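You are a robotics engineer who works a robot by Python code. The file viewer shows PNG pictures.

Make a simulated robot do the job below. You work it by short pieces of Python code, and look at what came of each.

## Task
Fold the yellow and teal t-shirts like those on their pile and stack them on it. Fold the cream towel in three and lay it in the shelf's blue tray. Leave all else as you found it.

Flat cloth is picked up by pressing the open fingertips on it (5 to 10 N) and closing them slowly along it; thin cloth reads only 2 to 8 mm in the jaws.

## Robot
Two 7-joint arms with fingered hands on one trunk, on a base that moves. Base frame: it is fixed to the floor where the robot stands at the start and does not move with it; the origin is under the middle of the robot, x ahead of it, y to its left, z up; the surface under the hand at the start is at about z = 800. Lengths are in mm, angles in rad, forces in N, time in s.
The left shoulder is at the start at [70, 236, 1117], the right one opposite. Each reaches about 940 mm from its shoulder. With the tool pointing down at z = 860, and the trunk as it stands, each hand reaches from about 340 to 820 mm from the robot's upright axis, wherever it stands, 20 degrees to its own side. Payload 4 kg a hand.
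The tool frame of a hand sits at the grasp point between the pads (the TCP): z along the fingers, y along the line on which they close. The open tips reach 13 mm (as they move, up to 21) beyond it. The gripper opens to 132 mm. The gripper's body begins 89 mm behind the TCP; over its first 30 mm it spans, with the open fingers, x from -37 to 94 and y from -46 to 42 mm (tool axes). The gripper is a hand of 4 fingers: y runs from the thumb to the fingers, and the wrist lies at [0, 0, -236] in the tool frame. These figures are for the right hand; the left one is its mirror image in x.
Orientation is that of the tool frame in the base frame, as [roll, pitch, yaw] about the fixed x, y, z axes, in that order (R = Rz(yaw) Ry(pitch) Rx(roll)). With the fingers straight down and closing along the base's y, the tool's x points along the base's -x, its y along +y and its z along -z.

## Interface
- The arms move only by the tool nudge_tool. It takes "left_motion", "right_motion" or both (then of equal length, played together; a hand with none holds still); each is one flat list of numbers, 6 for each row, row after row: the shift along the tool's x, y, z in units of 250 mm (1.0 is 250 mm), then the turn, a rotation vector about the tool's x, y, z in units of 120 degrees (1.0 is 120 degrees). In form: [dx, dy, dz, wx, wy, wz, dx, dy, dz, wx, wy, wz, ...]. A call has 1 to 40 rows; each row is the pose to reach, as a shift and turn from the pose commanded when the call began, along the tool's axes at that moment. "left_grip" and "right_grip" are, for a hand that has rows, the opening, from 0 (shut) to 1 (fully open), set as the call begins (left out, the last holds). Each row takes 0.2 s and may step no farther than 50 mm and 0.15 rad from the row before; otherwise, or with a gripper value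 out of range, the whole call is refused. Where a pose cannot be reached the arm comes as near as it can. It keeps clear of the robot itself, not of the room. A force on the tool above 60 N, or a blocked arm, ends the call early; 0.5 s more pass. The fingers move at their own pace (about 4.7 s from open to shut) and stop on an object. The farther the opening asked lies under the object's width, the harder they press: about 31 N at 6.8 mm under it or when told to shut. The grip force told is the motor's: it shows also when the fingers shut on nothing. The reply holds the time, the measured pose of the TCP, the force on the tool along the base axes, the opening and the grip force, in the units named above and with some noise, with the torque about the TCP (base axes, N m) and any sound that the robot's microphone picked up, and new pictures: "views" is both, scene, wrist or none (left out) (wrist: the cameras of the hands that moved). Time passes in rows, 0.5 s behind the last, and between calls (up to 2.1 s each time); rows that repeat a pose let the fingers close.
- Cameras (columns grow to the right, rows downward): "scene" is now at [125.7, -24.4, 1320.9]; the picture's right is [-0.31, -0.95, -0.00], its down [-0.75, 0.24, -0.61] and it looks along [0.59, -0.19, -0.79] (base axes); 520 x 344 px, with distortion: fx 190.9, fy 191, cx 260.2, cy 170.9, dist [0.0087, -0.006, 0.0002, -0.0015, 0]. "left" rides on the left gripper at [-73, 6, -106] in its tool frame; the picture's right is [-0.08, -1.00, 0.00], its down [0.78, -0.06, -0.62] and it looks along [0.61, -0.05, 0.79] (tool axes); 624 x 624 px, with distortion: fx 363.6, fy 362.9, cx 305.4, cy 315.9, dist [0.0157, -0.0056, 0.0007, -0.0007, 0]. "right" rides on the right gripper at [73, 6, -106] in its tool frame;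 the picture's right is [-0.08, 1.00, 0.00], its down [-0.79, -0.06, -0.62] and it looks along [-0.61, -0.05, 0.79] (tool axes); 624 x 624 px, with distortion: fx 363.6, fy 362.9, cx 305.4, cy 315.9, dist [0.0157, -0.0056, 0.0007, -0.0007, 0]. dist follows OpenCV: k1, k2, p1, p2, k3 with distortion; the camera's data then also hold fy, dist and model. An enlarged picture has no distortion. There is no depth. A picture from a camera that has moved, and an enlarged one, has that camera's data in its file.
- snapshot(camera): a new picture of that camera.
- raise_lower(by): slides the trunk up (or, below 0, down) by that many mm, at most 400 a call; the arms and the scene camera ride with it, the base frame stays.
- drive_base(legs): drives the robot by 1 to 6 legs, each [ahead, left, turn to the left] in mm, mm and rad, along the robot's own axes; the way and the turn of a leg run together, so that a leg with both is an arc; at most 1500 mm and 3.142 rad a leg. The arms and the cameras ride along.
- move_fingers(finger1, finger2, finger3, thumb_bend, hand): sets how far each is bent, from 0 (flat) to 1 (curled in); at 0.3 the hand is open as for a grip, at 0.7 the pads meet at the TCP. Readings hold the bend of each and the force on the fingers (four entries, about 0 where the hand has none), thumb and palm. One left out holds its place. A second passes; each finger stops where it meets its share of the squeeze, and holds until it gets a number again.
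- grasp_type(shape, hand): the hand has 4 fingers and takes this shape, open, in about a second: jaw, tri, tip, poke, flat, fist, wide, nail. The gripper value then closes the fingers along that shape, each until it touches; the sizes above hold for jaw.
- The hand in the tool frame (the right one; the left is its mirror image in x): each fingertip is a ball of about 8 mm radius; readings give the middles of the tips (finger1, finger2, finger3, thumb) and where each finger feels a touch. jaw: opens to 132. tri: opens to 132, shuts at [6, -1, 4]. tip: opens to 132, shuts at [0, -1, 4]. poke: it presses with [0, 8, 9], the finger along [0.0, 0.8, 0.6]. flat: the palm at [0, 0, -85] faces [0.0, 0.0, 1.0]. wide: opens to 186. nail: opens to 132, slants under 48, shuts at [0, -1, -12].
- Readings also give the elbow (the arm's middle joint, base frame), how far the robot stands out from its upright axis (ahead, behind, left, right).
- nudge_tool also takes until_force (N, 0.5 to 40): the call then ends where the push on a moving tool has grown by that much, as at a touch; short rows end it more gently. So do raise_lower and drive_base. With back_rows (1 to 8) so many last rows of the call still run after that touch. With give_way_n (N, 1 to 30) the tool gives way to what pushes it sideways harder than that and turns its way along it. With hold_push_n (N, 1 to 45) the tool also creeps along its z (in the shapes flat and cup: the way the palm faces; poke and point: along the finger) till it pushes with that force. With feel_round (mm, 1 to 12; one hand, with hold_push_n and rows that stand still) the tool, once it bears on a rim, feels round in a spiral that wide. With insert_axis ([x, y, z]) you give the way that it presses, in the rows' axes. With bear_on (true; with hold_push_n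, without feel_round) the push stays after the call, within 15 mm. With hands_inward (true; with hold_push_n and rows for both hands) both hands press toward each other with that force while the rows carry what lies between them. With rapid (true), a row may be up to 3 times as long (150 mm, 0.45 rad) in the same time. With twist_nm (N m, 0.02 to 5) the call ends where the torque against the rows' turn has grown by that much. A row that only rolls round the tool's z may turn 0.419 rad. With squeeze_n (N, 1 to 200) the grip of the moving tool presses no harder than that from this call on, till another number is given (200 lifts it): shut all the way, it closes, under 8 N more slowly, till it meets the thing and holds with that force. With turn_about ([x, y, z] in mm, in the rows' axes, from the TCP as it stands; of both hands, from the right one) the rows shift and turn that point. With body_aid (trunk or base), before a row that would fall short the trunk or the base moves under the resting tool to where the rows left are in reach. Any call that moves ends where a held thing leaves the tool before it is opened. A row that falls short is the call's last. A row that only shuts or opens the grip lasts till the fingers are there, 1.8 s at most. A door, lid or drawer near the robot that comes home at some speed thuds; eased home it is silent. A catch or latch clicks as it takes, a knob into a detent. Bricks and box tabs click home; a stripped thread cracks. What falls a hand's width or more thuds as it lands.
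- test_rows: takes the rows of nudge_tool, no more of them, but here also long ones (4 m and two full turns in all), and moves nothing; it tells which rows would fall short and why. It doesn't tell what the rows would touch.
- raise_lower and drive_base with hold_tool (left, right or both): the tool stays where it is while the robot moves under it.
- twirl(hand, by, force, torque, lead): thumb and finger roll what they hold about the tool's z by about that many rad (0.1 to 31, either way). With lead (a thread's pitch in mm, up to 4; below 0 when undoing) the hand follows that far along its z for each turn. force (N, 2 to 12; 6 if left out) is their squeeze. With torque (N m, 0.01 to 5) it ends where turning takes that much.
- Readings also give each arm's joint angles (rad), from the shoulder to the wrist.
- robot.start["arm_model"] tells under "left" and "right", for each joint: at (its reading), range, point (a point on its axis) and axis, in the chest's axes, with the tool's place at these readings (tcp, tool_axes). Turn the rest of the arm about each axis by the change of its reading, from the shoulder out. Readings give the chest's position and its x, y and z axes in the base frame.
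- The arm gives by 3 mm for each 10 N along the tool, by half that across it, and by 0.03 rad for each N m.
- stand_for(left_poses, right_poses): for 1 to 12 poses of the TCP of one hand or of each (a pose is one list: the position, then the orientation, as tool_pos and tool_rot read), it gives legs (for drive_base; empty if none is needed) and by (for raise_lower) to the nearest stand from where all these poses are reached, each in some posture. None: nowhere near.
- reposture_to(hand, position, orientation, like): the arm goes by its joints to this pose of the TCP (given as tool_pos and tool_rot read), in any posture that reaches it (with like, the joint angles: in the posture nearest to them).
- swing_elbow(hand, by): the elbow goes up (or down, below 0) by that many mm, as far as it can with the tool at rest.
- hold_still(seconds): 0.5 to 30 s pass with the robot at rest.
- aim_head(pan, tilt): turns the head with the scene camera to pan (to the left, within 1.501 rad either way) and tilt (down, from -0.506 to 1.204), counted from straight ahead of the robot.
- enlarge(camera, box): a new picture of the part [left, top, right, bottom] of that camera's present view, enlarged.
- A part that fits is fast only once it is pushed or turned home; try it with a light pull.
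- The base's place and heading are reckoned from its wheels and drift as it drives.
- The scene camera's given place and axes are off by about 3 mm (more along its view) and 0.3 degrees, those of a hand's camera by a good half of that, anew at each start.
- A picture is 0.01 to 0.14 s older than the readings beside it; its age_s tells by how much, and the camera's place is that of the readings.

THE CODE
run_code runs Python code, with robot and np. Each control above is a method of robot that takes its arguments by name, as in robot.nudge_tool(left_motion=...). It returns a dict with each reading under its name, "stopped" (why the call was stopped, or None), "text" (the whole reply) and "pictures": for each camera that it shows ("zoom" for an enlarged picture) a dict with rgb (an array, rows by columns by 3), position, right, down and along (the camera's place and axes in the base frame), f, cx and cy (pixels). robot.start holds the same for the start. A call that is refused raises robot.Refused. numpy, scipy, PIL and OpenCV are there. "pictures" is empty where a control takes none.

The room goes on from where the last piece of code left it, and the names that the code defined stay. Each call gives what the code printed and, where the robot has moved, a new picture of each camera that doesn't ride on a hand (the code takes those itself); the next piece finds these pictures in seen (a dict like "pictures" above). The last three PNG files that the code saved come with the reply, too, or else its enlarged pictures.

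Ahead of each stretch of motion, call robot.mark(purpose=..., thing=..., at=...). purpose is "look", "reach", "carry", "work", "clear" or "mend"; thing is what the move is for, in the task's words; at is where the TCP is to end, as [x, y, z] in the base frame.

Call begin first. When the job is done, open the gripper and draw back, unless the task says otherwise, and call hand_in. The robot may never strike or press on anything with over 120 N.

Request:
begin()

```text
The code runs in /workdir/runs/start0.
t: 0.0
left_tool_pos: [485.2, 35.3, 1009.3]
left_tool_rot: [3.135, 0.0, -3.133]
left_wrist_force: [0.0, 0.0, 0.0]
left_wrist_torque: [0.0, 0.0, 0.0]
left_gripper_width: 131.8
left_finger_force: 0.0
left_shape: jaw
left_bend: [0.3, 0.3, 0.3, 0.3]
left_finger forces: [0.0, 0.0, 0.1, 0.1, 0.0, 0.1]
left_fingertips: [[-23.1, 74.2, 5.5], [0.0, 73.2, 5.3], [22.7, 74.5, 4.7], [1.0, -75.4, 4.1]]
left_joint angles: [2.367, 0.225, -1.979, 1.74, -1.239, 0.723, -1.66]
left_elbow: [321.0, 285.0, 1355.3]
right_tool_pos: [456.2, -347.0, 990.2]
right_tool_rot: [-3.14, -0.002, -3.133]
right_wrist_force: [0.0, 0.0, 0.0]
right_wrist_torque: [0.0, 0.0, 0.0]
right_gripper_width: 131.8
right_finger_force: 0.0
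right_shape: jaw
right_bend: [0.3, 0.3, 0.3, 0.3]
right_finger forces: [0.1, 0.0, 0.0, 0.0, 0.0, 0.0]
right_fingertips: [[23.2, 74.4, 5.1], [0.5, 73.6, 5.0], [-23.4, 74.1, 4.4], [-0.4, -75.1, 4.0]]
right_joint angles: [-0.328, 2.402, 0.438, 2.011, -1.157, 0.67, 0.904]
right_elbow: [183.0, -460.0, 1359.1]
trunk travel left (down, up): [-596.0, 344.0]
robot x, y, heading: [-1.6, -2.9, 0.001]
stands out: [580.0, 290.0, 350.0, 540.0]
chest position: [3.4, -1.0, 1116.6]
chest axes: [[1.0, 0.0, -0.0031], [0.0, 1.0, 0.0011], [0.0031, -0.0011, 1.0]]
head pan, tilt: [-0.311, 0.906]
at 0 s; pictures: scene
```

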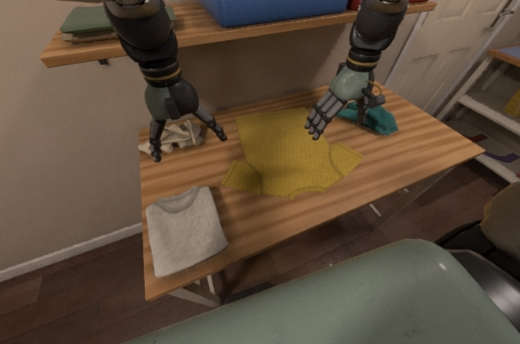

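```python
import numpy as np, cv2, json
from PIL import Image
print(robot.start.keys())
p=robot.start['pictures']['scene']
print({k:v for k,v in p.items() if k!='rgb'})
r=robot.enlarge(camera='scene',box=[120,60,500,320])
z=r['pictures']['zoom']; print({k:v for k,v in z.items() if k!='rgb'}, z['rgb'].shape)
Image.fromarray(z['rgb']).save('a.png')
r=robot.snapshot(camera='left'); Image.fromarray(r['pictures']['left']['rgb']).save('b.png'); L0=r['pictures']['left']
r=robot.snapshot(camera='right'); Image.fromarray(r['pictures']['right']['rgb']).save('c.png'); R0=r['pictures']['right']
print(robot.start['arm_model'])
```

```text
dict_keys(['stopped', 'text', 't', 'left_tool_pos', 'left_tool_rot', 'left_wrist_force', 'left_wrist_torque', 'left_gripper_width', 'left_finger_force', 'left_shape', 'left_bend', 'left_finger forces', 'left_fingertips', 'left_joint angles', 'left_elbow', 'right_tool_pos', 'right_tool_rot', 'right_wrist_force', 'right_wrist_torque', 'right_gripper_width', 'right_finger_force', 'right_shape', 'right_bend', 'right_finger forces', 'right_fingertips', 'right_joint angles', 'right_elbow', 'trunk travel left (down, up)', 'robot x, y, heading', 'stands out', 'chest position', 'chest axes', 'head pan, tilt', 'pictures', 'arm_model'])
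{'position': array([ 125.7,  -24.4, 1320.9]), 'right': array([-3.059e-01, -9.521e-01, -1.000e-04]), 'down': array([-0.7511,  0.2414, -0.6145]), 'along': array([ 0.5851, -0.1879, -0.7889]), 'f': 190.9, 'cx': 260.2, 'cy': 170.9, 'fy': 191.0, 'dist': array([ 0.0087, -0.006 ,  0.0002, -0.0015,  0.    ]), 'model': 'radial', 'age_s': 0.018}
{'position': array([ 125.7,  -24.4, 1320.9]), 'right': array([-3.059e-01, -9.521e-01, -1.000e-04]), 'down': array([-0.7511,  0.2414, -0.6145]), 'along': array([ 0.5851, -0.1879, -0.7889]), 'f': 251.5, 'cx': 191.0, 'cy': 147.5, 'age_s': 0.018} (347, 520, 3)
{'left': {'at': [2.36579, 0.2248, -1.9799, 1.73974, -1.24006, 0.72239, -1.65963], 'range': [[-1.15192, 2.96706], [-0.40143, 2.56563], [-2.56563, 2.56563], [0.03491, 2.51327], [-1.46608, 1.46608], [-2.00713, 2.00713], [-3.00197, 3.00197]], 'point': [[66.5, 163.5, 0.3], [66.5, 236.7, 0.2], [137.4, 260.0, 72.9], [316.3, 286.4, 238.5], [425.7, 31.0, 190.6], [477.7, 36.3, 132.1], [478.0, 36.5, 77.1]], 'axis': [[0.0, -1.0, 0.0011], [-0.7161, 0.0008, 0.698], [-0.6805, -0.2237, -0.6978], [0.5951, 0.387, -0.7044], [-0.7427, -0.0701, -0.666], [-0.0972, 0.9953, 0.0036], [-0.0061, -0.0042, 1.0]], 'slides': [False, False, False, False, False, False, False], 'tcp': [479.1, 37.3, -104.3], 'tool_axes': [[-0.9999, -0.0085, -0.0061], [-0.0085, 1.0, 0.0042], [0.0061, 0.0042, -1.0]]}, 'right': {'at': [-0.32812, 2.4014, 0.43755, 2.00975, -1.15646, 0.67108, 0.90426], 'range': [[-1.15192, 2.96706], [-0.40143, 2.56563], [-2.56563, 2.56563], [0.03491, 2.51327], [-1.46608, 1.46608], [-2.00713, 2.00713], [-3.00197, 3.00197]], 'point': [[66.5, -161.0, 0.7], [66.5, -234.3, 0.7], [91.1, -304.5, 73.7], [178.2, -458.5, 243.5], [410.4, -313.9, 174.9], [449.2, -344.0, 113.7], [449.4, -344.2, 58.7]], 'axis': [[0.0, -1.0, 0.0011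], [-0.9476, 0.0004, 0.3194], [0.2358, -0.6736, 0.7004], [-0.2065, 0.6696, 0.7135], [0.617, -0.4768, 0.626], [0.6119, 0.7909, -0.0008], [0.0038, -0.004, -1.0]], 'slides': [False, False, False, False, False, False, False], 'tcp': [450.1, -344.9, -122.6], 'tool_axes': [[-1.0, -0.0081, -0.0038], [-0.008, 1.0, -0.004], [0.0038, -0.004, -1.0]]}}
at 0 s; pictures: a.png, b.png, c.png
```

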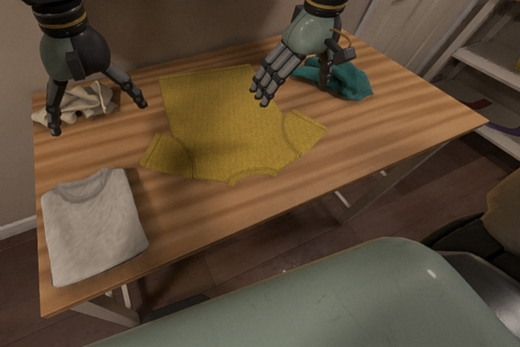

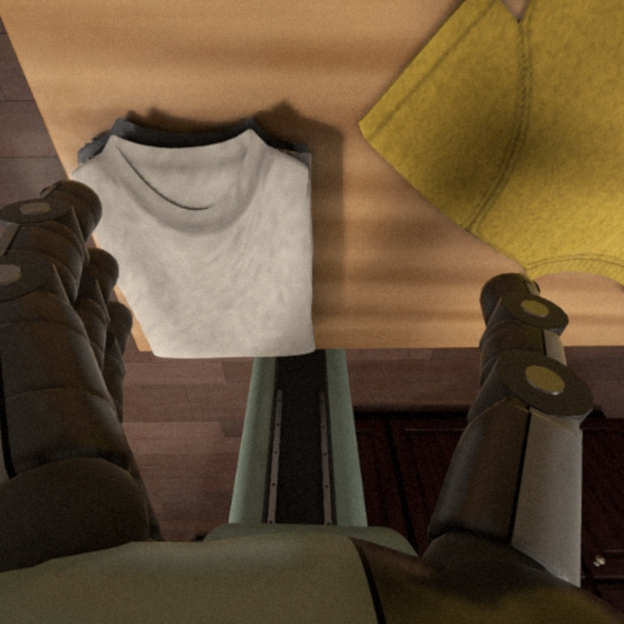

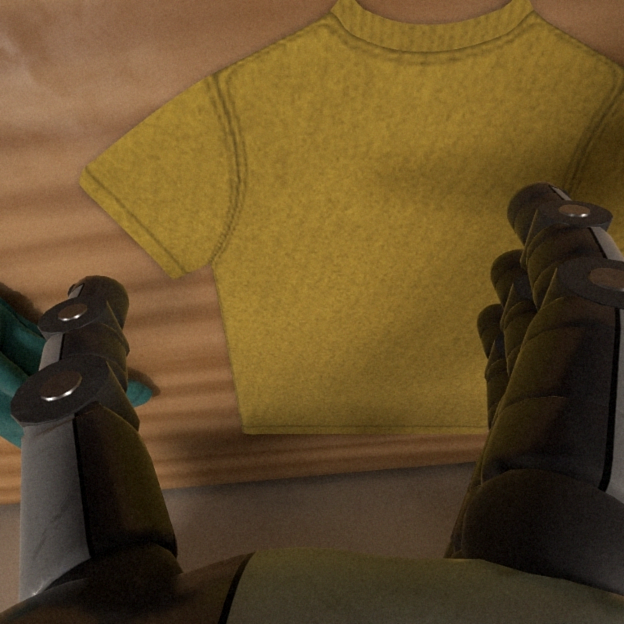

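```python
from scipy.spatial.transform import Rotation as Rot
def proj(p,P):
    P=np.asarray(P,float); d=P-p['position']
    x=d@p['right']; y=d@p['down']; z=d@p['along']
    z=np.where(z<1,np.nan,z)
    x=x/z;y=y/z
    if 'dist' in p and p['dist'] is not None:
        k1,k2,p1,p2,k3=p['dist']; r2=x*x+y*y
        r2c=np.where(r2>4.5,np.nan,r2)
        s=1+k1*r2c+k2*r2**2+k3*r2**3
        x,y=x*s+2*p1*x*y+p2*(r2+2*x*x), y*s+p1*(r2+2*y*y)+2*p2*x*y
    return np.stack([p['f']*x+p['cx'],p.get('fy',p['f'])*y+p['cy']],-1)
def ray(p,u,v):
    K=np.array([[p['f'],0,p['cx']],[0,p.get('fy',p['f']),p['cy']],[0,0,1]])
    D=np.array(p['dist']) if 'dist' in p else np.zeros(5)
    x,y=cv2.undistortPoints(np.array([[[u,v]]],float),K,D)[0,0]
    d=x*p['right']+y*p['down']+p['along']; return d/np.linalg.norm(d)
def onz(p,u,v,z=800):
    d=ray(p,u,v); t=(z-p['position'][2])/d[2]; return p['position']+t*d
def tri(obs):
    A=np.zeros((3,3));b=np.zeros(3)
    for p,u,v in obs:
        d=ray(p,u,v);M=np.eye(3)-np.outer(d,d);A+=M;b+=M@p['position']
    X=np.linalg.solve(A,b)
    return X,[float(np.linalg.norm(np.cross(X-p['position'],ray(p,u,v)))) for p,u,v in obs]
def ortho(p,xr=(250,850),yr=(-800,350),z=800,s=1.0,grid=50,gain=1.0):
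    xs=np.arange(xr[1],xr[0],-1/s); ys=np.arange(yr[1],yr[0],-1/s)
    X,Y=np.meshgrid(xs,ys,indexing='ij')
    uv=proj(p,np.stack([X,Y,np.full_like(X,z)],-1)); uv=np.nan_to_num(uv,nan=-10).astype(np.float32)
    im=cv2.remap(p['rgb'],uv[...,0],uv[...,1],cv2.INTER_CUBIC)
    im=np.clip(im*gain,0,255).astype(np.uint8).copy()
    if grid:
        ov=im.copy()
        for x in range(int(np.ceil(xr[0]/grid))*grid,int(xr[1]),grid):
            r=int(round((xr[1]-x)*s)); cv2.line(ov,(0,r),(im.shape[1],r),(255,255,255),1)
        for y in range(int(np.ceil(yr[0]/grid))*grid,int(yr[1]),grid):
            c=int(round((yr[1]-y)*s)); cv2.line(ov,(c,0),(c,im.shape[0]),(255,255,255),1)
        im=cv2.addWeighted(im,0.75,ov,0.25,0)
        for x in range(int(np.ceil(xr[0]/grid))*grid,int(xr[1]),grid):
            r=int(round((xr[1]-x)*s)); cv2.putText(im,str(x),(2,r-2),0,0.38,(0,255,255),1)
        for y in range(int(np.ceil(yr[0]/grid))*grid,int(yr[1]),grid):
            c=int(round((yr[1]-y)*s)); cv2.putText(im,str(y),(c+1,11),0,0.38,(0,255,255),1)
    return im
def save(im,n): Image.fromarray(im).save(n)
def zoom(cam,box): return robot.enlarge(camera=cam,box=[int(b) for b in box])['pictures']['zoom']
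def snap(cam): return robot.snapshot(camera=cam)['pictures'][cam]
def mosaic(boxes,cam='scene',**kw):
    g=kw.pop('grid',50)
    out=None
    for b in boxes:
        z=zoom(cam,b); o=ortho(z,grid=0,**kw)
        m=ortho({**z,'rgb':np.full_like(z['rgb'],255)},grid=0,**{k:v for k,v in kw.items() if k!='gain'})[...,0]>=254
        m=cv2.erode(m.astype(np.uint8),np.ones((3,3)))>0
        if out is None: out=o
        else: out[m]=o[m]
    return addgrid(out,kw.get('xr',(250,850)),kw.get('yr',(-800,350)),kw.get('s',1.0),g)
def addgrid(im,xr,yr,s,grid):
    if not grid: return im
    ov=im.copy()
    XS=range(int(np.ceil(xr[0]/grid))*grid,int(xr[1]),grid); YS=range(int(np.ceil(yr[0]/grid))*grid,int(yr[1]),grid)
    for x in XS:
        r=int(round((xr[1]-x)*s)); cv2.line(ov,(0,r),(im.shape[1],r),(255,255,255),1)
    for y in YS:
        c=int(round((yr[1]-y)*s)); cv2.line(ov,(c,0),(c,im.shape[0]),(255,255,255),1)
    im=cv2.addWeighted(im,0.75,ov,0.25,0)
    for x in XS:
        r=int(round((xr[1]-x)*s)); cv2.putText(im,str(x),(2,r-2),0,0.38,(0,255,255),1)
    for y in YS:
        c=int(round((yr[1]-y)*s)); cv2.putText(im,str(y),(c+1,11),0,0.38,(0,255,255),1)
    return im
boxes=[[x,y,x+130,y+86] for x in (125,245,365) for y in (70,150,225)]
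save(mosaic(boxes,xr=(200,900),yr=(-950,300),s=1.0,gain=1.3),'a.png')
save(ortho(L0,xr=(250,650),yr=(-200,300),s=2),'b.png')
save(ortho(R0,xr=(300,850),yr=(-650,-50),s=1.6,gain=1.3),'c.png')
S0=p
```

```text
at 0 s; pictures: a.png, b.png, c.png
```

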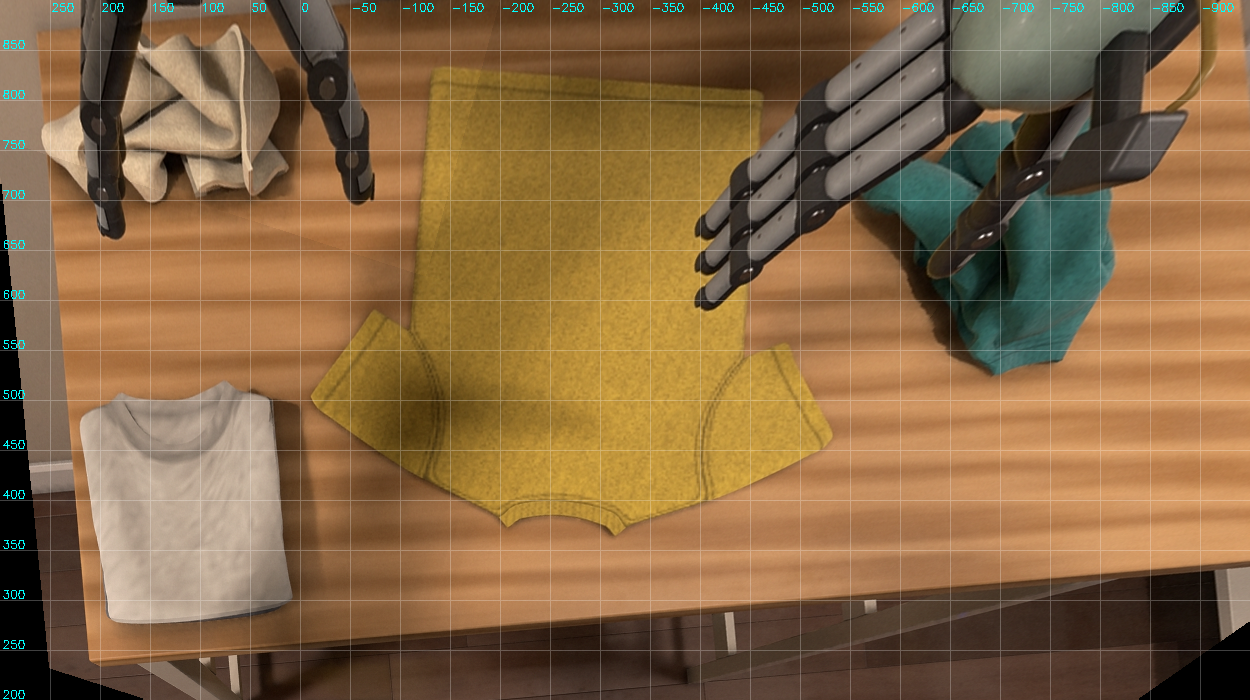

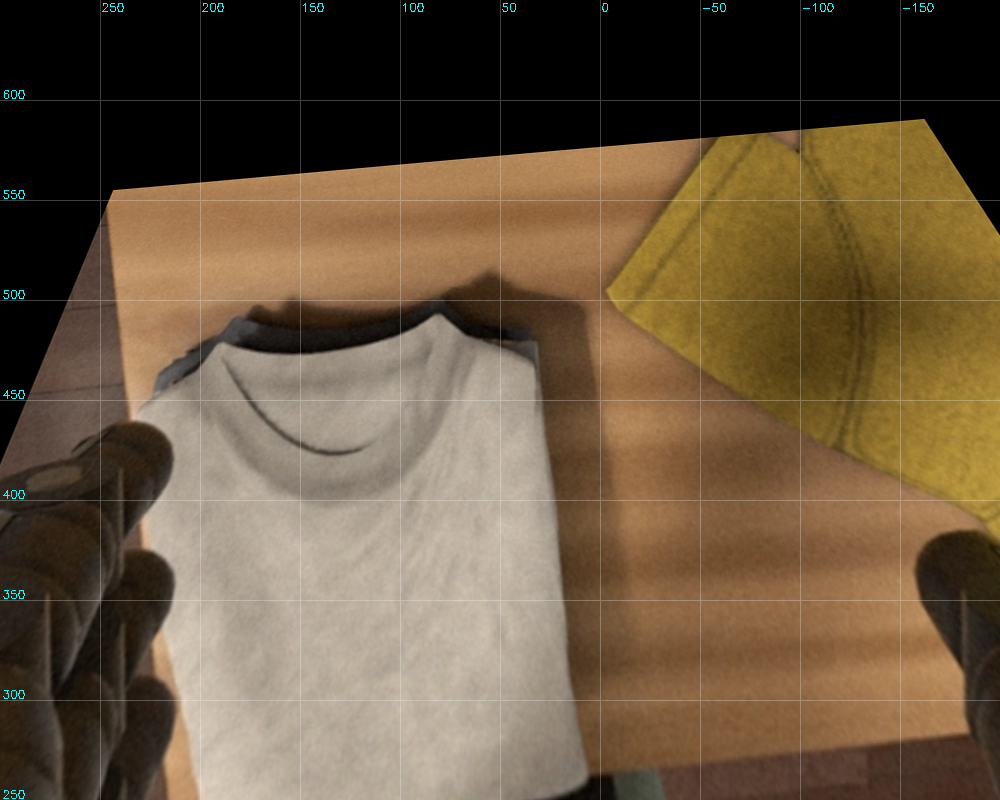

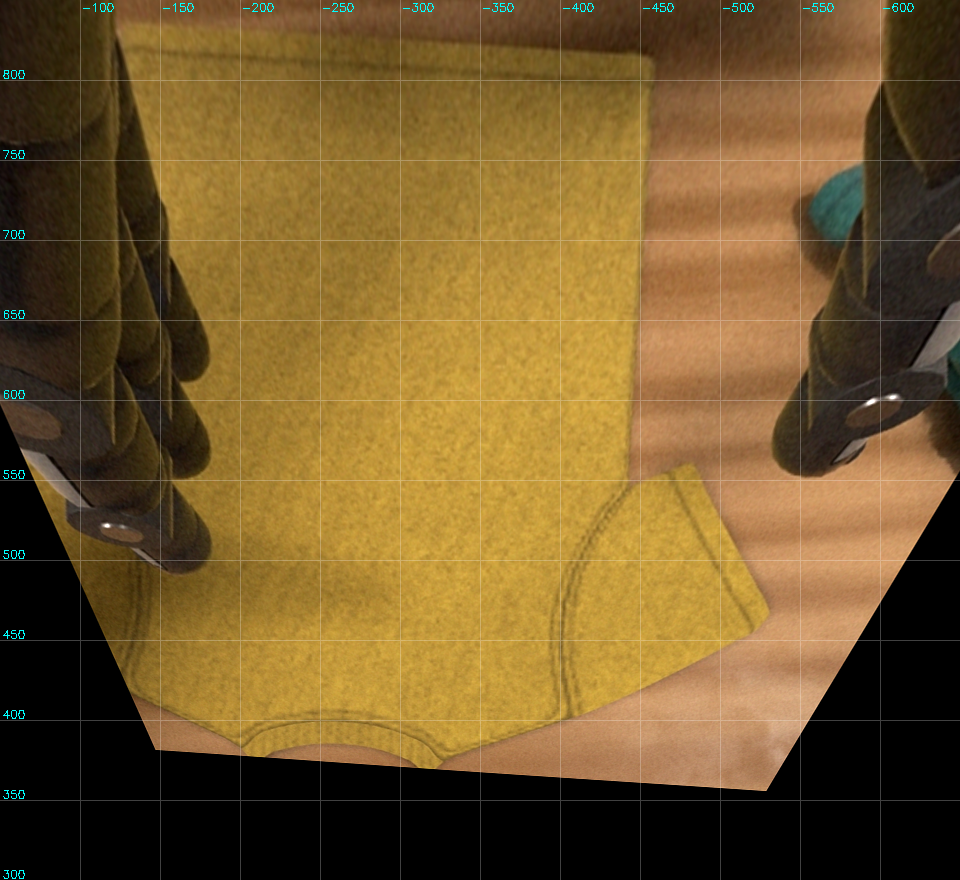

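```python
z=zoom('scene',[135,175,245,285]); save(cv2.resize(z['rgb'],None,fx=2,fy=2,interpolation=cv2.INTER_CUBIC),'a.png'); Zp=z
z=zoom('left',[60,90,340,370]); save(z['rgb'],'b.png'); ZpL=z
robot.mark(purpose='look',thing='shelf and blue tray',at=[485,35,1009])
r=robot.aim_head(pan=-0.2,tilt=0.3); S1=r['pictures']['scene']
save(cv2.resize(S1['rgb'],None,fx=2,fy=2,interpolation=cv2.INTER_CUBIC),'c.png')
print({k:v for k,v in S1.items() if k!='rgb'})
```

```text
{'position': array([ 145.8,  -20.2, 1373.7]), 'right': array([-2.003e-01, -9.797e-01, -5.000e-04]), 'down': array([-0.2913,  0.06  , -0.9548]), 'along': array([ 0.9354, -0.1911, -0.2974]), 'f': 190.9, 'cx': 260.2, 'cy': 170.9, 'fy': 191.0, 'dist': array([ 0.0087, -0.006 ,  0.0002, -0.0015,  0.    ]), 'model': 'radial', 'age_s': 0.023}
at 1 s; pictures: scene, a.png, b.png, c.png
```

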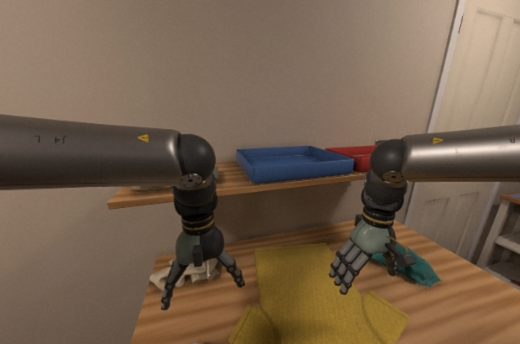

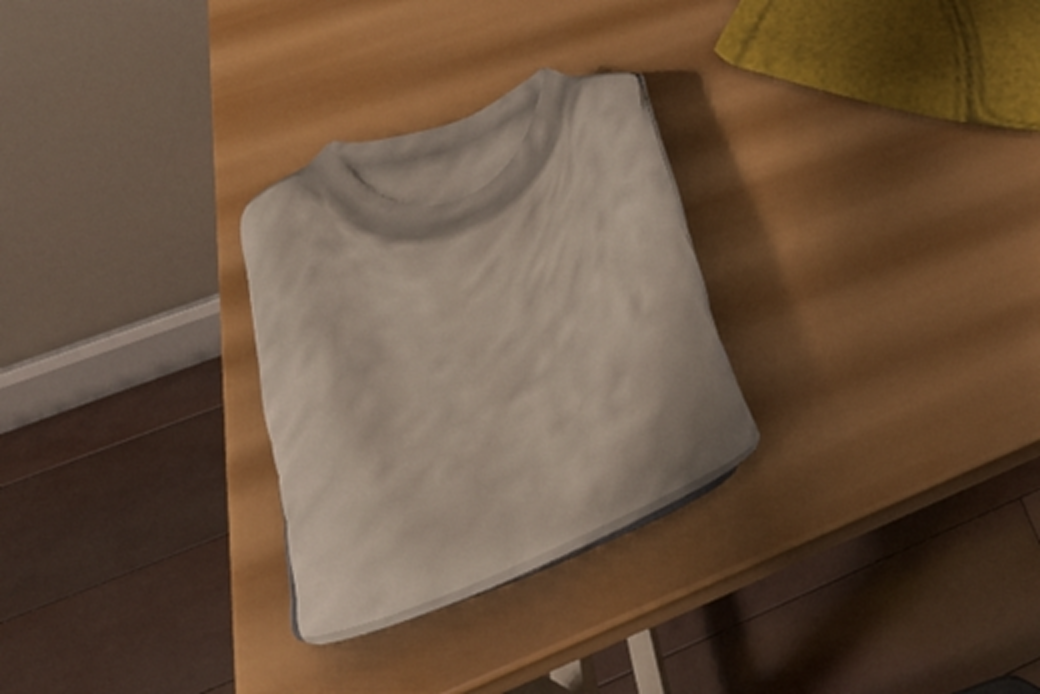

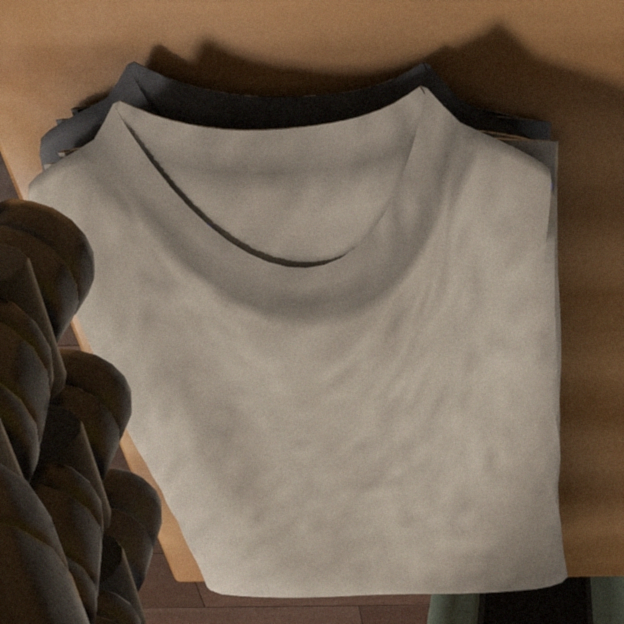

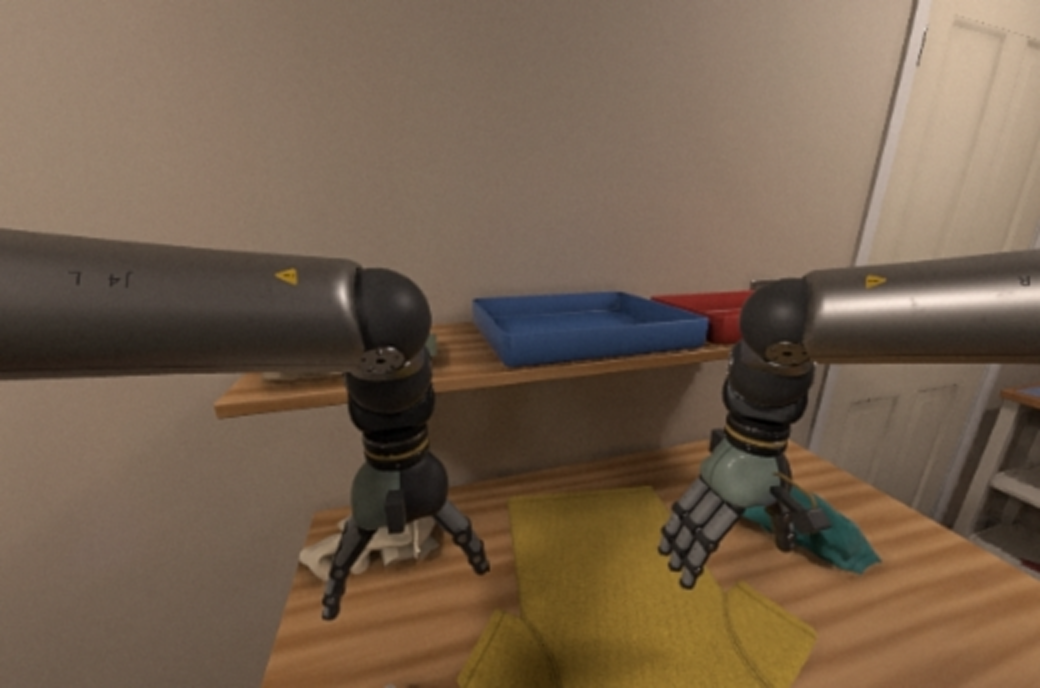

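```python
Zt=zoom('scene',[225,125,385,215]); save(cv2.resize(Zt['rgb'],None,fx=2,fy=2,interpolation=cv2.INTER_CUBIC),'a.png')
Zs=zoom('scene',[100,140,240,230]); save(cv2.resize(Zs['rgb'],None,fx=2,fy=2,interpolation=cv2.INTER_CUBIC),'b.png')
save(cv2.resize(S0['rgb'][:110,30:450],None,fx=3,fy=3,interpolation=cv2.INTER_CUBIC),'c.png')
print(Zt['rgb'].shape,Zs['rgb'].shape)
```

```text
(347, 520, 3) (347, 520, 3)
at 1 s; pictures: a.png, b.png, c.png
```

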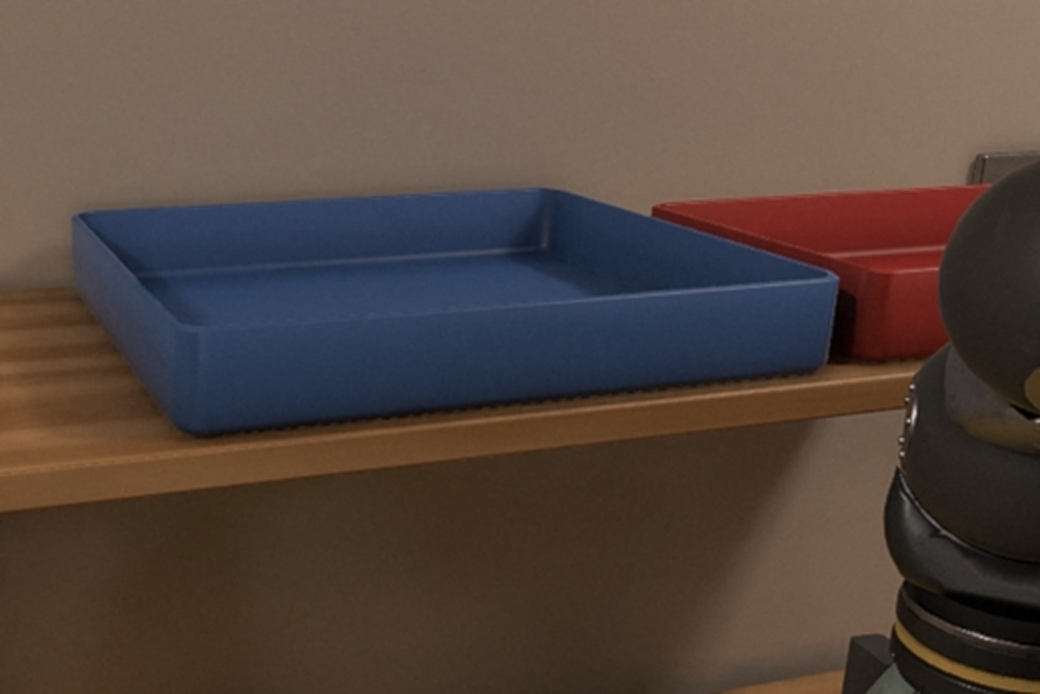

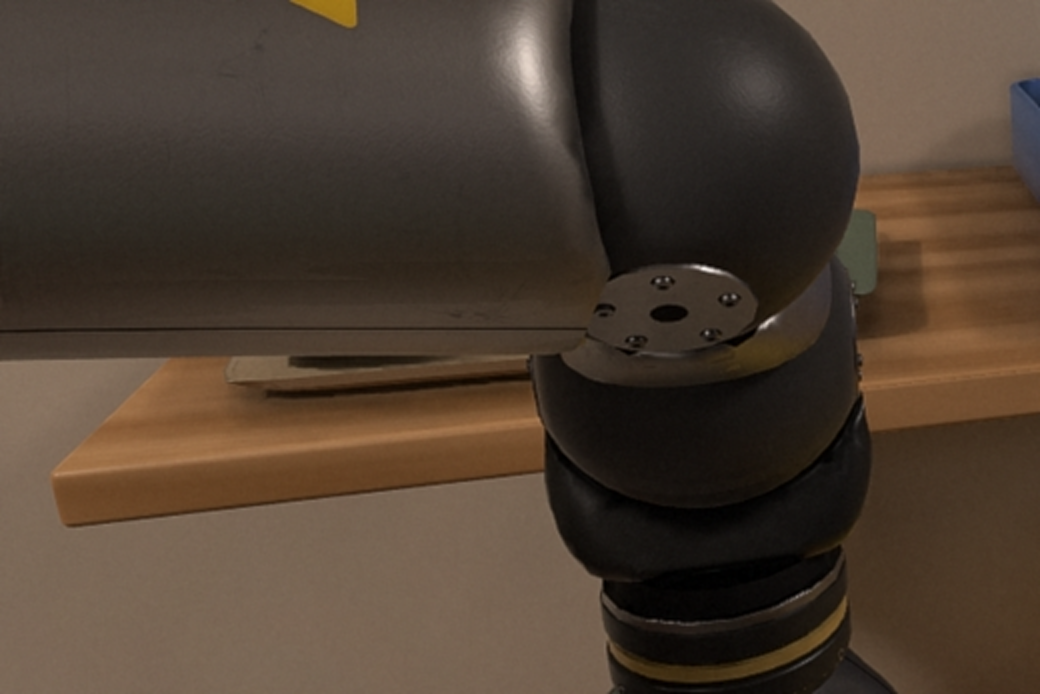

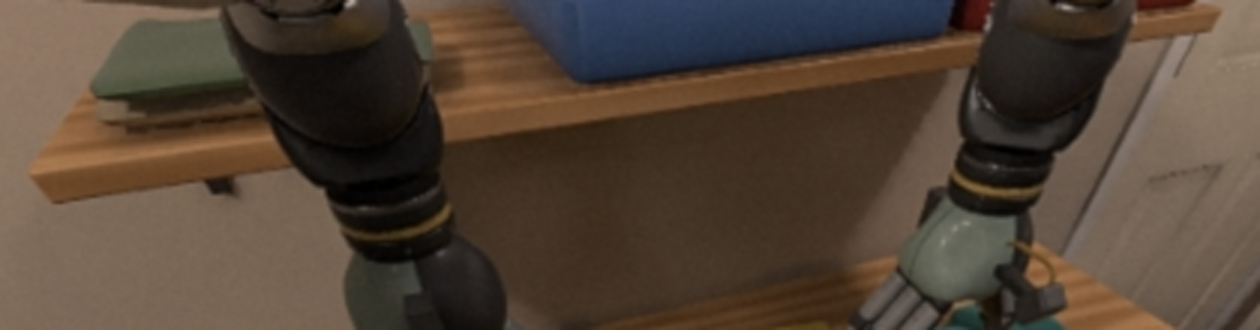

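```python
def s0(u,v): return (S0,30+(u+.5)/3-.5,(v+.5)/3-.5)
def h2(p,u,v): return (p,(u+.5)/2-.5,(v+.5)/2-.5)
print('shelf top left',tri([s0(31,177),h2(Zs,53,474)]))
print('shelf bot left',tri([s0(54,203),h2(Zs,66,526)]))
print('tray bot left',tri([s0(585,82),h2(Zt,195,435)]))
print('tray bot right',tri([s0(945,36),h2(Zt,822,371)]))
print('collar L',tri([h2(Zp,333,143),(ZpL,119,102)]))
print('collar R',tri([h2(Zp,545,70),(ZpL,423,87)]))
print('pile BL',tri([h2(Zp,305,641),(ZpL,212,592)]))
print('pile BR',tri([h2(Zp,759,440),(ZpL,567,580)]))
print('sleeve',tri([h2(Zp,716,50),(L0,360,124)]))
for u,v in [(313,514),(790,441),(262,686),(1038,575)]: print(onz(*h2(S1,u,v)))
print(onz(S0,146,300),onz(S0,483,150),onz(S0,139,132))
```

```text
shelf top left (array([ 633.9754942 ,  258.35822595, 1163.06536689]), [0.5024975785601448, 0.5024975785601543])
shelf bot left (array([ 614.81204892,  247.26264086, 1153.18599024]), [0.7725999123618652, 0.7725999123618935])
tray bot left (array([ 632.90571978, -105.40877395, 1183.1541258 ]), [0.3555724623983612, 0.35557246239832513])
tray bot right (array([ 650.71739717, -419.33258647, 1185.42338858]), [0.9088647038567693, 0.9088647038567107])
collar L (array([485.9119471 , 171.12373195, 830.14985356]), [3.6235331908313437, 3.6235331908314503])
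collar R (array([498.52691723,  73.67616418, 826.46891985]), [3.688263337416329, 3.688263337416289])
pile BL (array([270.74004311, 176.54941554, 836.24593929]), [1.7998274703778894, 1.7998274703778796])
pile BR (array([290.66393204,   7.76455837, 832.58764883]), [1.2284915520013122, 1.228491552001331])
sleeve (array([504.31858495,  -7.93542258, 797.97694521]), [3.3127891917945487, 3.3127891917945678])
[869.45852278 269.75561146 800.        ]
[ 903.95257288 -933.60469475  800.        ]
[548.62562155 239.92977707 800.        ]
[ 455.23633881 -992.12374624  800.        ]
[239.17359982 209.57217868 800.        ] [ 348.8216611  -985.50120773  800.        ] [855.53801127 261.29905807 800.        ]
at 1 s; pictures: none, as the robot has not moved
```

```python
robot.mark(purpose='look',thing='floor to the right and teal t-shirt',at=[456,-347,990])
r=robot.aim_head(pan=-1.1,tilt=0.95); S2=r['pictures']['scene']
save(cv2.resize(np.clip(S2['rgb']*1.5,0,255).astype(np.uint8),None,fx=2,fy=2,interpolation=cv2.INTER_CUBIC),'a.png')
save(ortho(S2,xr=(-600,900),yr=(-1500,300),z=0,s=0.6,grid=100,gain=2),'b.png')
t=robot.test_rows(right_motion=[-0.5,0,0.5,0,0,0]); print(t)
save(ortho(Zp,xr=(240,540),yr=(-40,260),z=831,s=3,grid=20,gain=1.3),'c.png')
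```

```text
{'stopped': None, 'text': 'every row is in reach\nright fingertips at the last pose, as now bent (base frame): [[556.0, -272.0, 861.0], [579.0, -271.0, 861.0], [602.0, -271.0, 861.0], [581.0, -420.0, 862.0]]', 'every row is in reach': '', 'right fingertips at the last pose, as now bent (base frame)': [[556.0, -272.0, 861.0], [579.0, -271.0, 861.0], [602.0, -271.0, 861.0], [581.0, -420.0, 862.0]], 'pictures': {}}
at 3 s; pictures: scene, a.png, b.png, c.png
```

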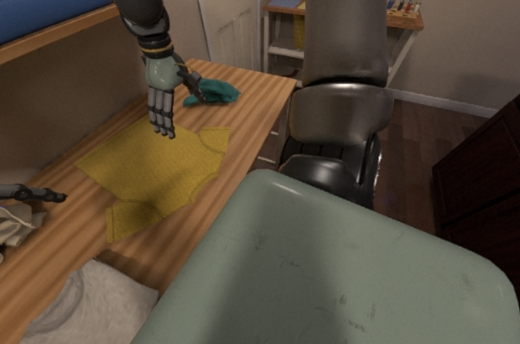

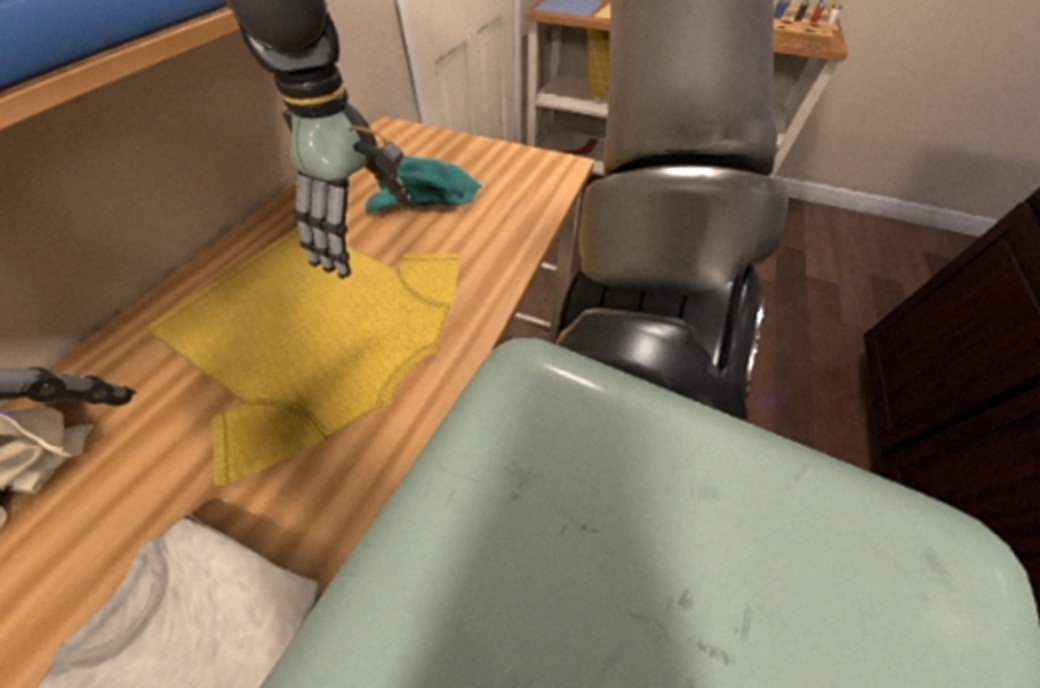

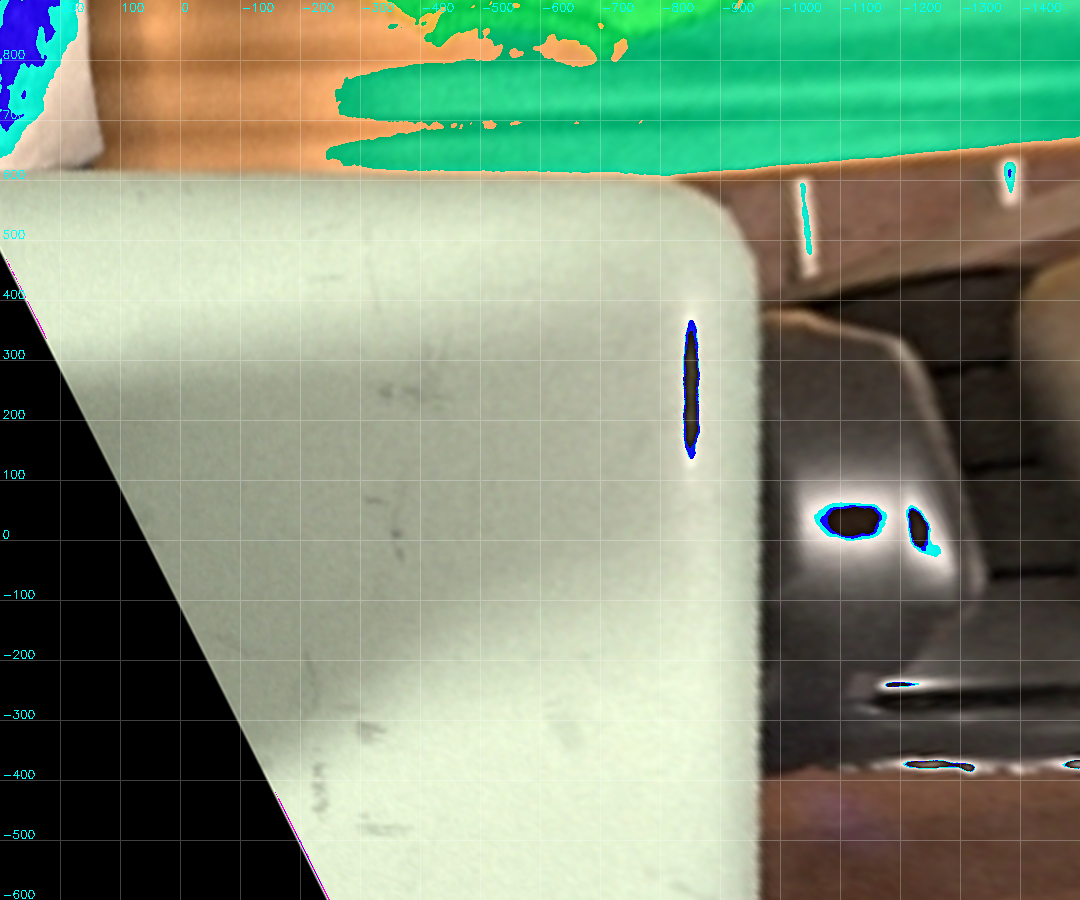

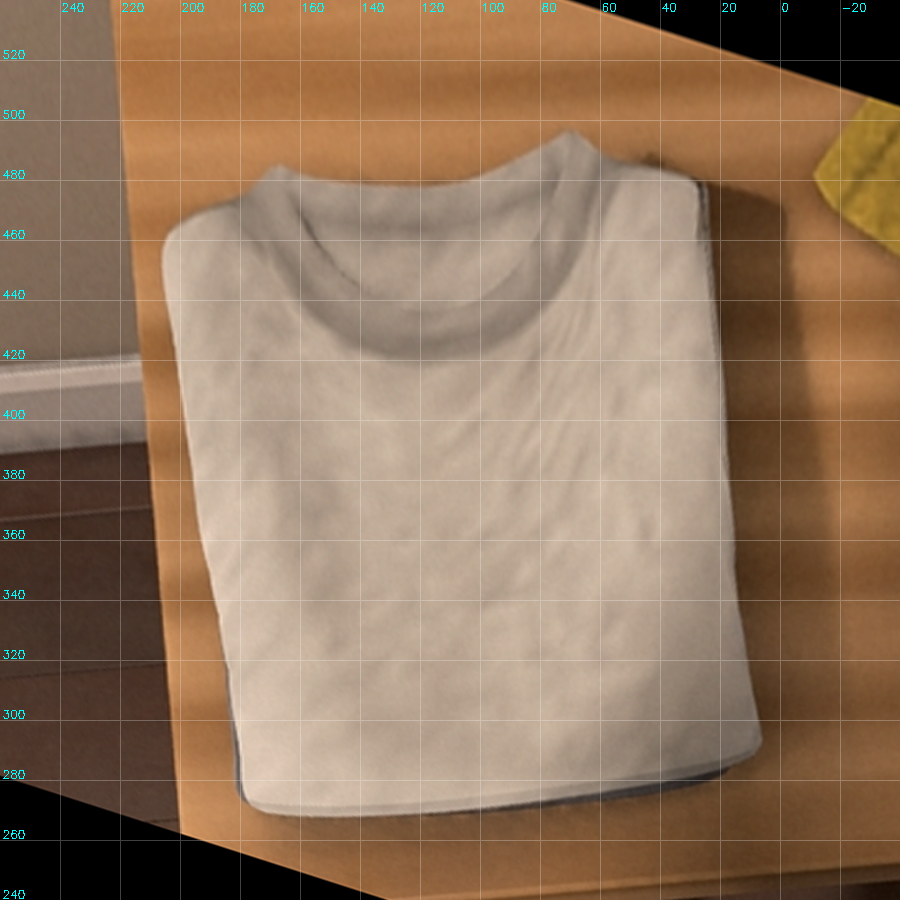

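```python
from scipy.spatial.transform import Slerp, RotationSpline
from scipy.interpolate import CubicSpline, PchipInterpolator
ST=dict(r)
def upd(r):
    for k,v in r.items():
        if k not in('pictures',): ST[k]=v
    return r
AM=robot.start['arm_model']
def fk(h,q):
    m=AM[h]; R=np.eye(3); t=np.zeros(3); pts=[]
    for i in range(7):
        p=R@np.array(m['point'][i])+t; a=R@np.array(m['axis'][i]); a/=np.linalg.norm(a)
        pts.append(p); Q=Rot.from_rotvec(a*(q[i]-m['at'][i])).as_matrix()
        R=Q@R; t=Q@(t-p)+p
    return np.array(pts), R@np.array(m['tcp'])+t, R@np.array(m['tool_axes']).T
def fkw(h,q,chest=None):
    c,A=chest if chest else (np.array(ST['chest position']),np.array(ST['chest axes']).T)
    pts,t,R=fk(h,q); return pts@A.T+c, A@t+c, A@R
def pose(h): return np.array(ST[h+'_tool_pos'],float), Rot.from_euler('xyz',ST[h+'_tool_rot']).as_matrix()
def Rd(yaw=0,tilt=0,az=0):
    # fingers down, tool y at yaw from +y; then fingers leaned by tilt toward azimuth az (deg)
    y=np.radians(yaw); R=np.array([[-np.cos(y),-np.sin(y),0],[-np.sin(y),np.cos(y),0],[0,0,-1]]).T
    a=np.radians(az); ax=np.array([np.sin(a),-np.cos(a),0])
    return Rot.from_rotvec(ax*np.radians(tilt)).as_matrix()@R
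def Rw(axis,deg): 
    a=np.array(axis,float); return Rot.from_rotvec(a/np.linalg.norm(a)*np.radians(deg)).as_matrix()
def rpy(R): return Rot.from_matrix(R).as_euler('xyz').tolist()
def rows(h,poses,start=None):
    p0,R0=start if start else pose(h); out=[]
    for p,R in poses:
        out+=list(R0.T@(np.array(p)-p0)/250)+list(Rot.from_matrix(R0.T@R).as_rotvec()/np.radians(120))
    return [float(x) for x in out]
def dense(keys,n=400):
    # keys: list of (p,R); evenly timed keys, smooth through them
    t=np.arange(len(keys)); P=np.array([k[0] for k in keys],float); u=np.linspace(0,t[-1],n)
    Rs=Rot.from_matrix([k[1] for k in keys])
    pos=PchipInterpolator(t,P)(u) if len(keys)>2 else P[0]+(P[1]-P[0])*u[:,None]
    return pos,Slerp(t,Rs)(u)
def plan(K,step=35,astep=0.12,ease=True,nmin=1):
    # K: dict hand -> keys (same count), starting from the present pose
    D={h:dense([pose(h)]+list(k)) for h,k in K.items()}
    c=np.zeros(399)
    for h,(P,R) in D.items():
        c=np.maximum(c,np.maximum(np.linalg.norm(np.diff(P,axis=0),axis=1)/step,(R[:-1].inv()*R[1:]).magnitude()/astep))
    s=np.r_[0,np.cumsum(c+1e-9)]; T=s[-1]
    n=max(nmin,int(np.ceil(T)))
    w=np.ones(n)
    if ease and n>=3: w=np.r_[0.5,np.ones(n-1),0.6,0.25]
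    u=np.cumsum(w)/w.sum()*T; idx=np.interp(u,s,np.arange(400)); out={}
    for h,(P,R) in D.items():
        sl=Slerp(np.arange(400),R)
        out[h]=[(np.array([np.interp(i,np.arange(400),P[:,j]) for j in range(3)]),sl(min(i,399)).as_matrix()) for i in idx]
    return out
def brief():
    for h in('left','right'):
        print(h,np.round(ST[h+'_tool_pos']),'F',ST[h+'_wrist_force'],'w',ST[h+'_gripper_width'],'gf',ST[h+'_finger_force'],'q',np.round(ST[h+'_joint angles'],2),'elb',ST[h+'_elbow'])
def play(Pl,grip={},views='none',**kw):
    n=len(next(iter(Pl.values()))); i=0
    while i<n:
        j=min(n,i+40); a={h+'_motion':rows(h,p[i:j]) for h,p in Pl.items()}
        if i==0: a.update({h+'_grip':float(g) for h,g in grip.items()})
        if j==n and views!='none': a['views']=views
        r=upd(robot.nudge_tool(**a,**kw))
        if r['stopped']: print('STOPPED',r['stopped']); break
        i=j
    extra=[l for l in r['text'].split('\n') if any(w in l.lower() for w in('sound','short','heard','reach','leav','slip'))]
    if extra: print(extra)
    return r
def go(K,grip={},views='none',step=35,astep=0.12,ease=True,nmin=1,**kw): return play(plan(K,step,astep,ease,nmin),grip,views,**kw)
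def test(Pl):
    n=len(next(iter(Pl.values()))); idx=np.unique(np.linspace(0,n-1,min(n,40)).round().astype(int))
    t=robot.test_rows(**{h+'_motion':rows(h,[p[i] for i in idx]) for h,p in Pl.items()})
    print('\n'.join(l for l in t['text'].split('\n') if 'fingertips' not in l))
def ik(h,p,R,q,chest=None,it=30):
    q=np.array(q,float); rg=np.array(AM[h]['range'])
    for _ in range(it):
        _,t,Q=fkw(h,q,chest); e=np.r_[p-t,200*Rot.from_matrix(R@Q.T).as_rotvec()]
        if np.linalg.norm(e)<0.3: break
        J=np.zeros((6,7))
        for i in range(7):
            d=q.copy(); d[i]+=1e-4; _,t2,Q2=fkw(h,d,chest); J[:,i]=np.r_[t2-t,200*Rot.from_matrix(Q2@Q.T).as_rotvec()]/1e-4
        W=np.diag([0.02 if min(q[i]-rg[i,0],rg[i,1]-q[i])<0.08 else 1 for i in range(7)])
        dq=W@J.T@np.linalg.solve(J@W@J.T+25*np.eye(6),e); dq*=min(1,0.2/np.abs(dq).max())
        q=np.clip(q+dq,rg[:,0]+0.02,rg[:,1]-0.02)
    return q,np.linalg.norm(e)
SH=dict(x0=625,y0=255,ang=np.radians(5.2),z0=1145,z1=1235)
def chain(h,q,chest=None):
    pts,t,R=fkw(h,q,chest); J=[pts[1],pts[3],pts[4],pts[5],t-90*R[:,2]]
    return np.concatenate([np.linspace(J[i],J[i+1],10) for i in range(4)])
def shelf_clear(C):
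    u=(C[:,0]-SH['x0'])*np.cos(SH['ang'])+(C[:,1]-SH['y0'])*np.sin(SH['ang'])
    dx=np.maximum(0,-u); dz=np.maximum(0,np.maximum(SH['z0']-C[:,2],C[:,2]-SH['z1']))
    return np.hypot(dx,dz).min()-45
def sim(Pl,q0=None,chest=None,every=3):
    q={h:np.array((q0 or {}).get(h,ST[h+'_joint angles'])) for h in('left','right')}
    n=len(next(iter(Pl.values())))
    for i in range(n):
        er={}
        for h in Pl: q[h],er[h]=ik(h,*Pl[h][i],q[h],chest)
        if i%every==0 or i==n-1:
            C={h:chain(h,q[h],chest) for h in q}
            dd=np.linalg.norm(C['left'][:,None]-C['right'][None],axis=2).min()-90
            print(i,'gap %.0f'%dd,*['| %s err %.0f shelf %.0f elb %s q %s'%(h[0],er[h],shelf_clear(C[h]),np.round(C[h][9]),np.round(q[h],1)) for h in Pl])
    return q
for h in('left','right'):
    pts,t,R=fkw(h,ST[h+'_joint angles']); print(t,pose(h)[0],pts[3],ST[h+'_elbow'],np.round(R-pose(h)[1],3).max())
print(Rd(0,30,0))
# shelf edge from three views
def edge_fit(obs,ang=np.radians(5.2)):
    n=np.array([np.cos(ang),np.sin(ang),0]); A=[];b=[]
    for p,u,v in obs:
        d=ray(p,u,v); d2=np.array([d@n,d[2]]); d2/=np.linalg.norm(d2); nn=np.array([-d2[1],d2[0]])
        A.append(nn); b.append(nn@np.array([p['position']@n,p['position'][2]]))
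    return np.linalg.lstsq(np.array(A),np.array(b),rcond=None)[0]
save(cv2.resize(np.clip(S2['rgb'][:100,:150]*1.5,0,255).astype(np.uint8),None,fx=6,fy=6,interpolation=cv2.INTER_CUBIC),'a.png'); print(S2['position'])
save(ortho(R0,xr=(340,860),yr=(-560,-100),s=2,grid=20,gain=1.3),'b.png')
```

```text
[ 482.33826683   36.39589888 1010.39008728] [ 485.1   34.9 1009.1] [ 320.70930166  284.42989691 1354.27530352] [320.9, 284.0, 1354.9] 0.004
[ 452.89213995 -346.39126474  992.12783748] [ 455.9 -347.1  990. ] [ 182.37915028 -459.74098465 1359.14946889] [182.1, -460.3, 1359.0] 0.003
[[-0.8660254  0.         0.5      ]
 [ 0.         1.         0.       ]
 [-0.5        0.        -0.8660254]]
[  87.   -66.4 1317.9]
at 3 s; pictures: a.png, b.png
```

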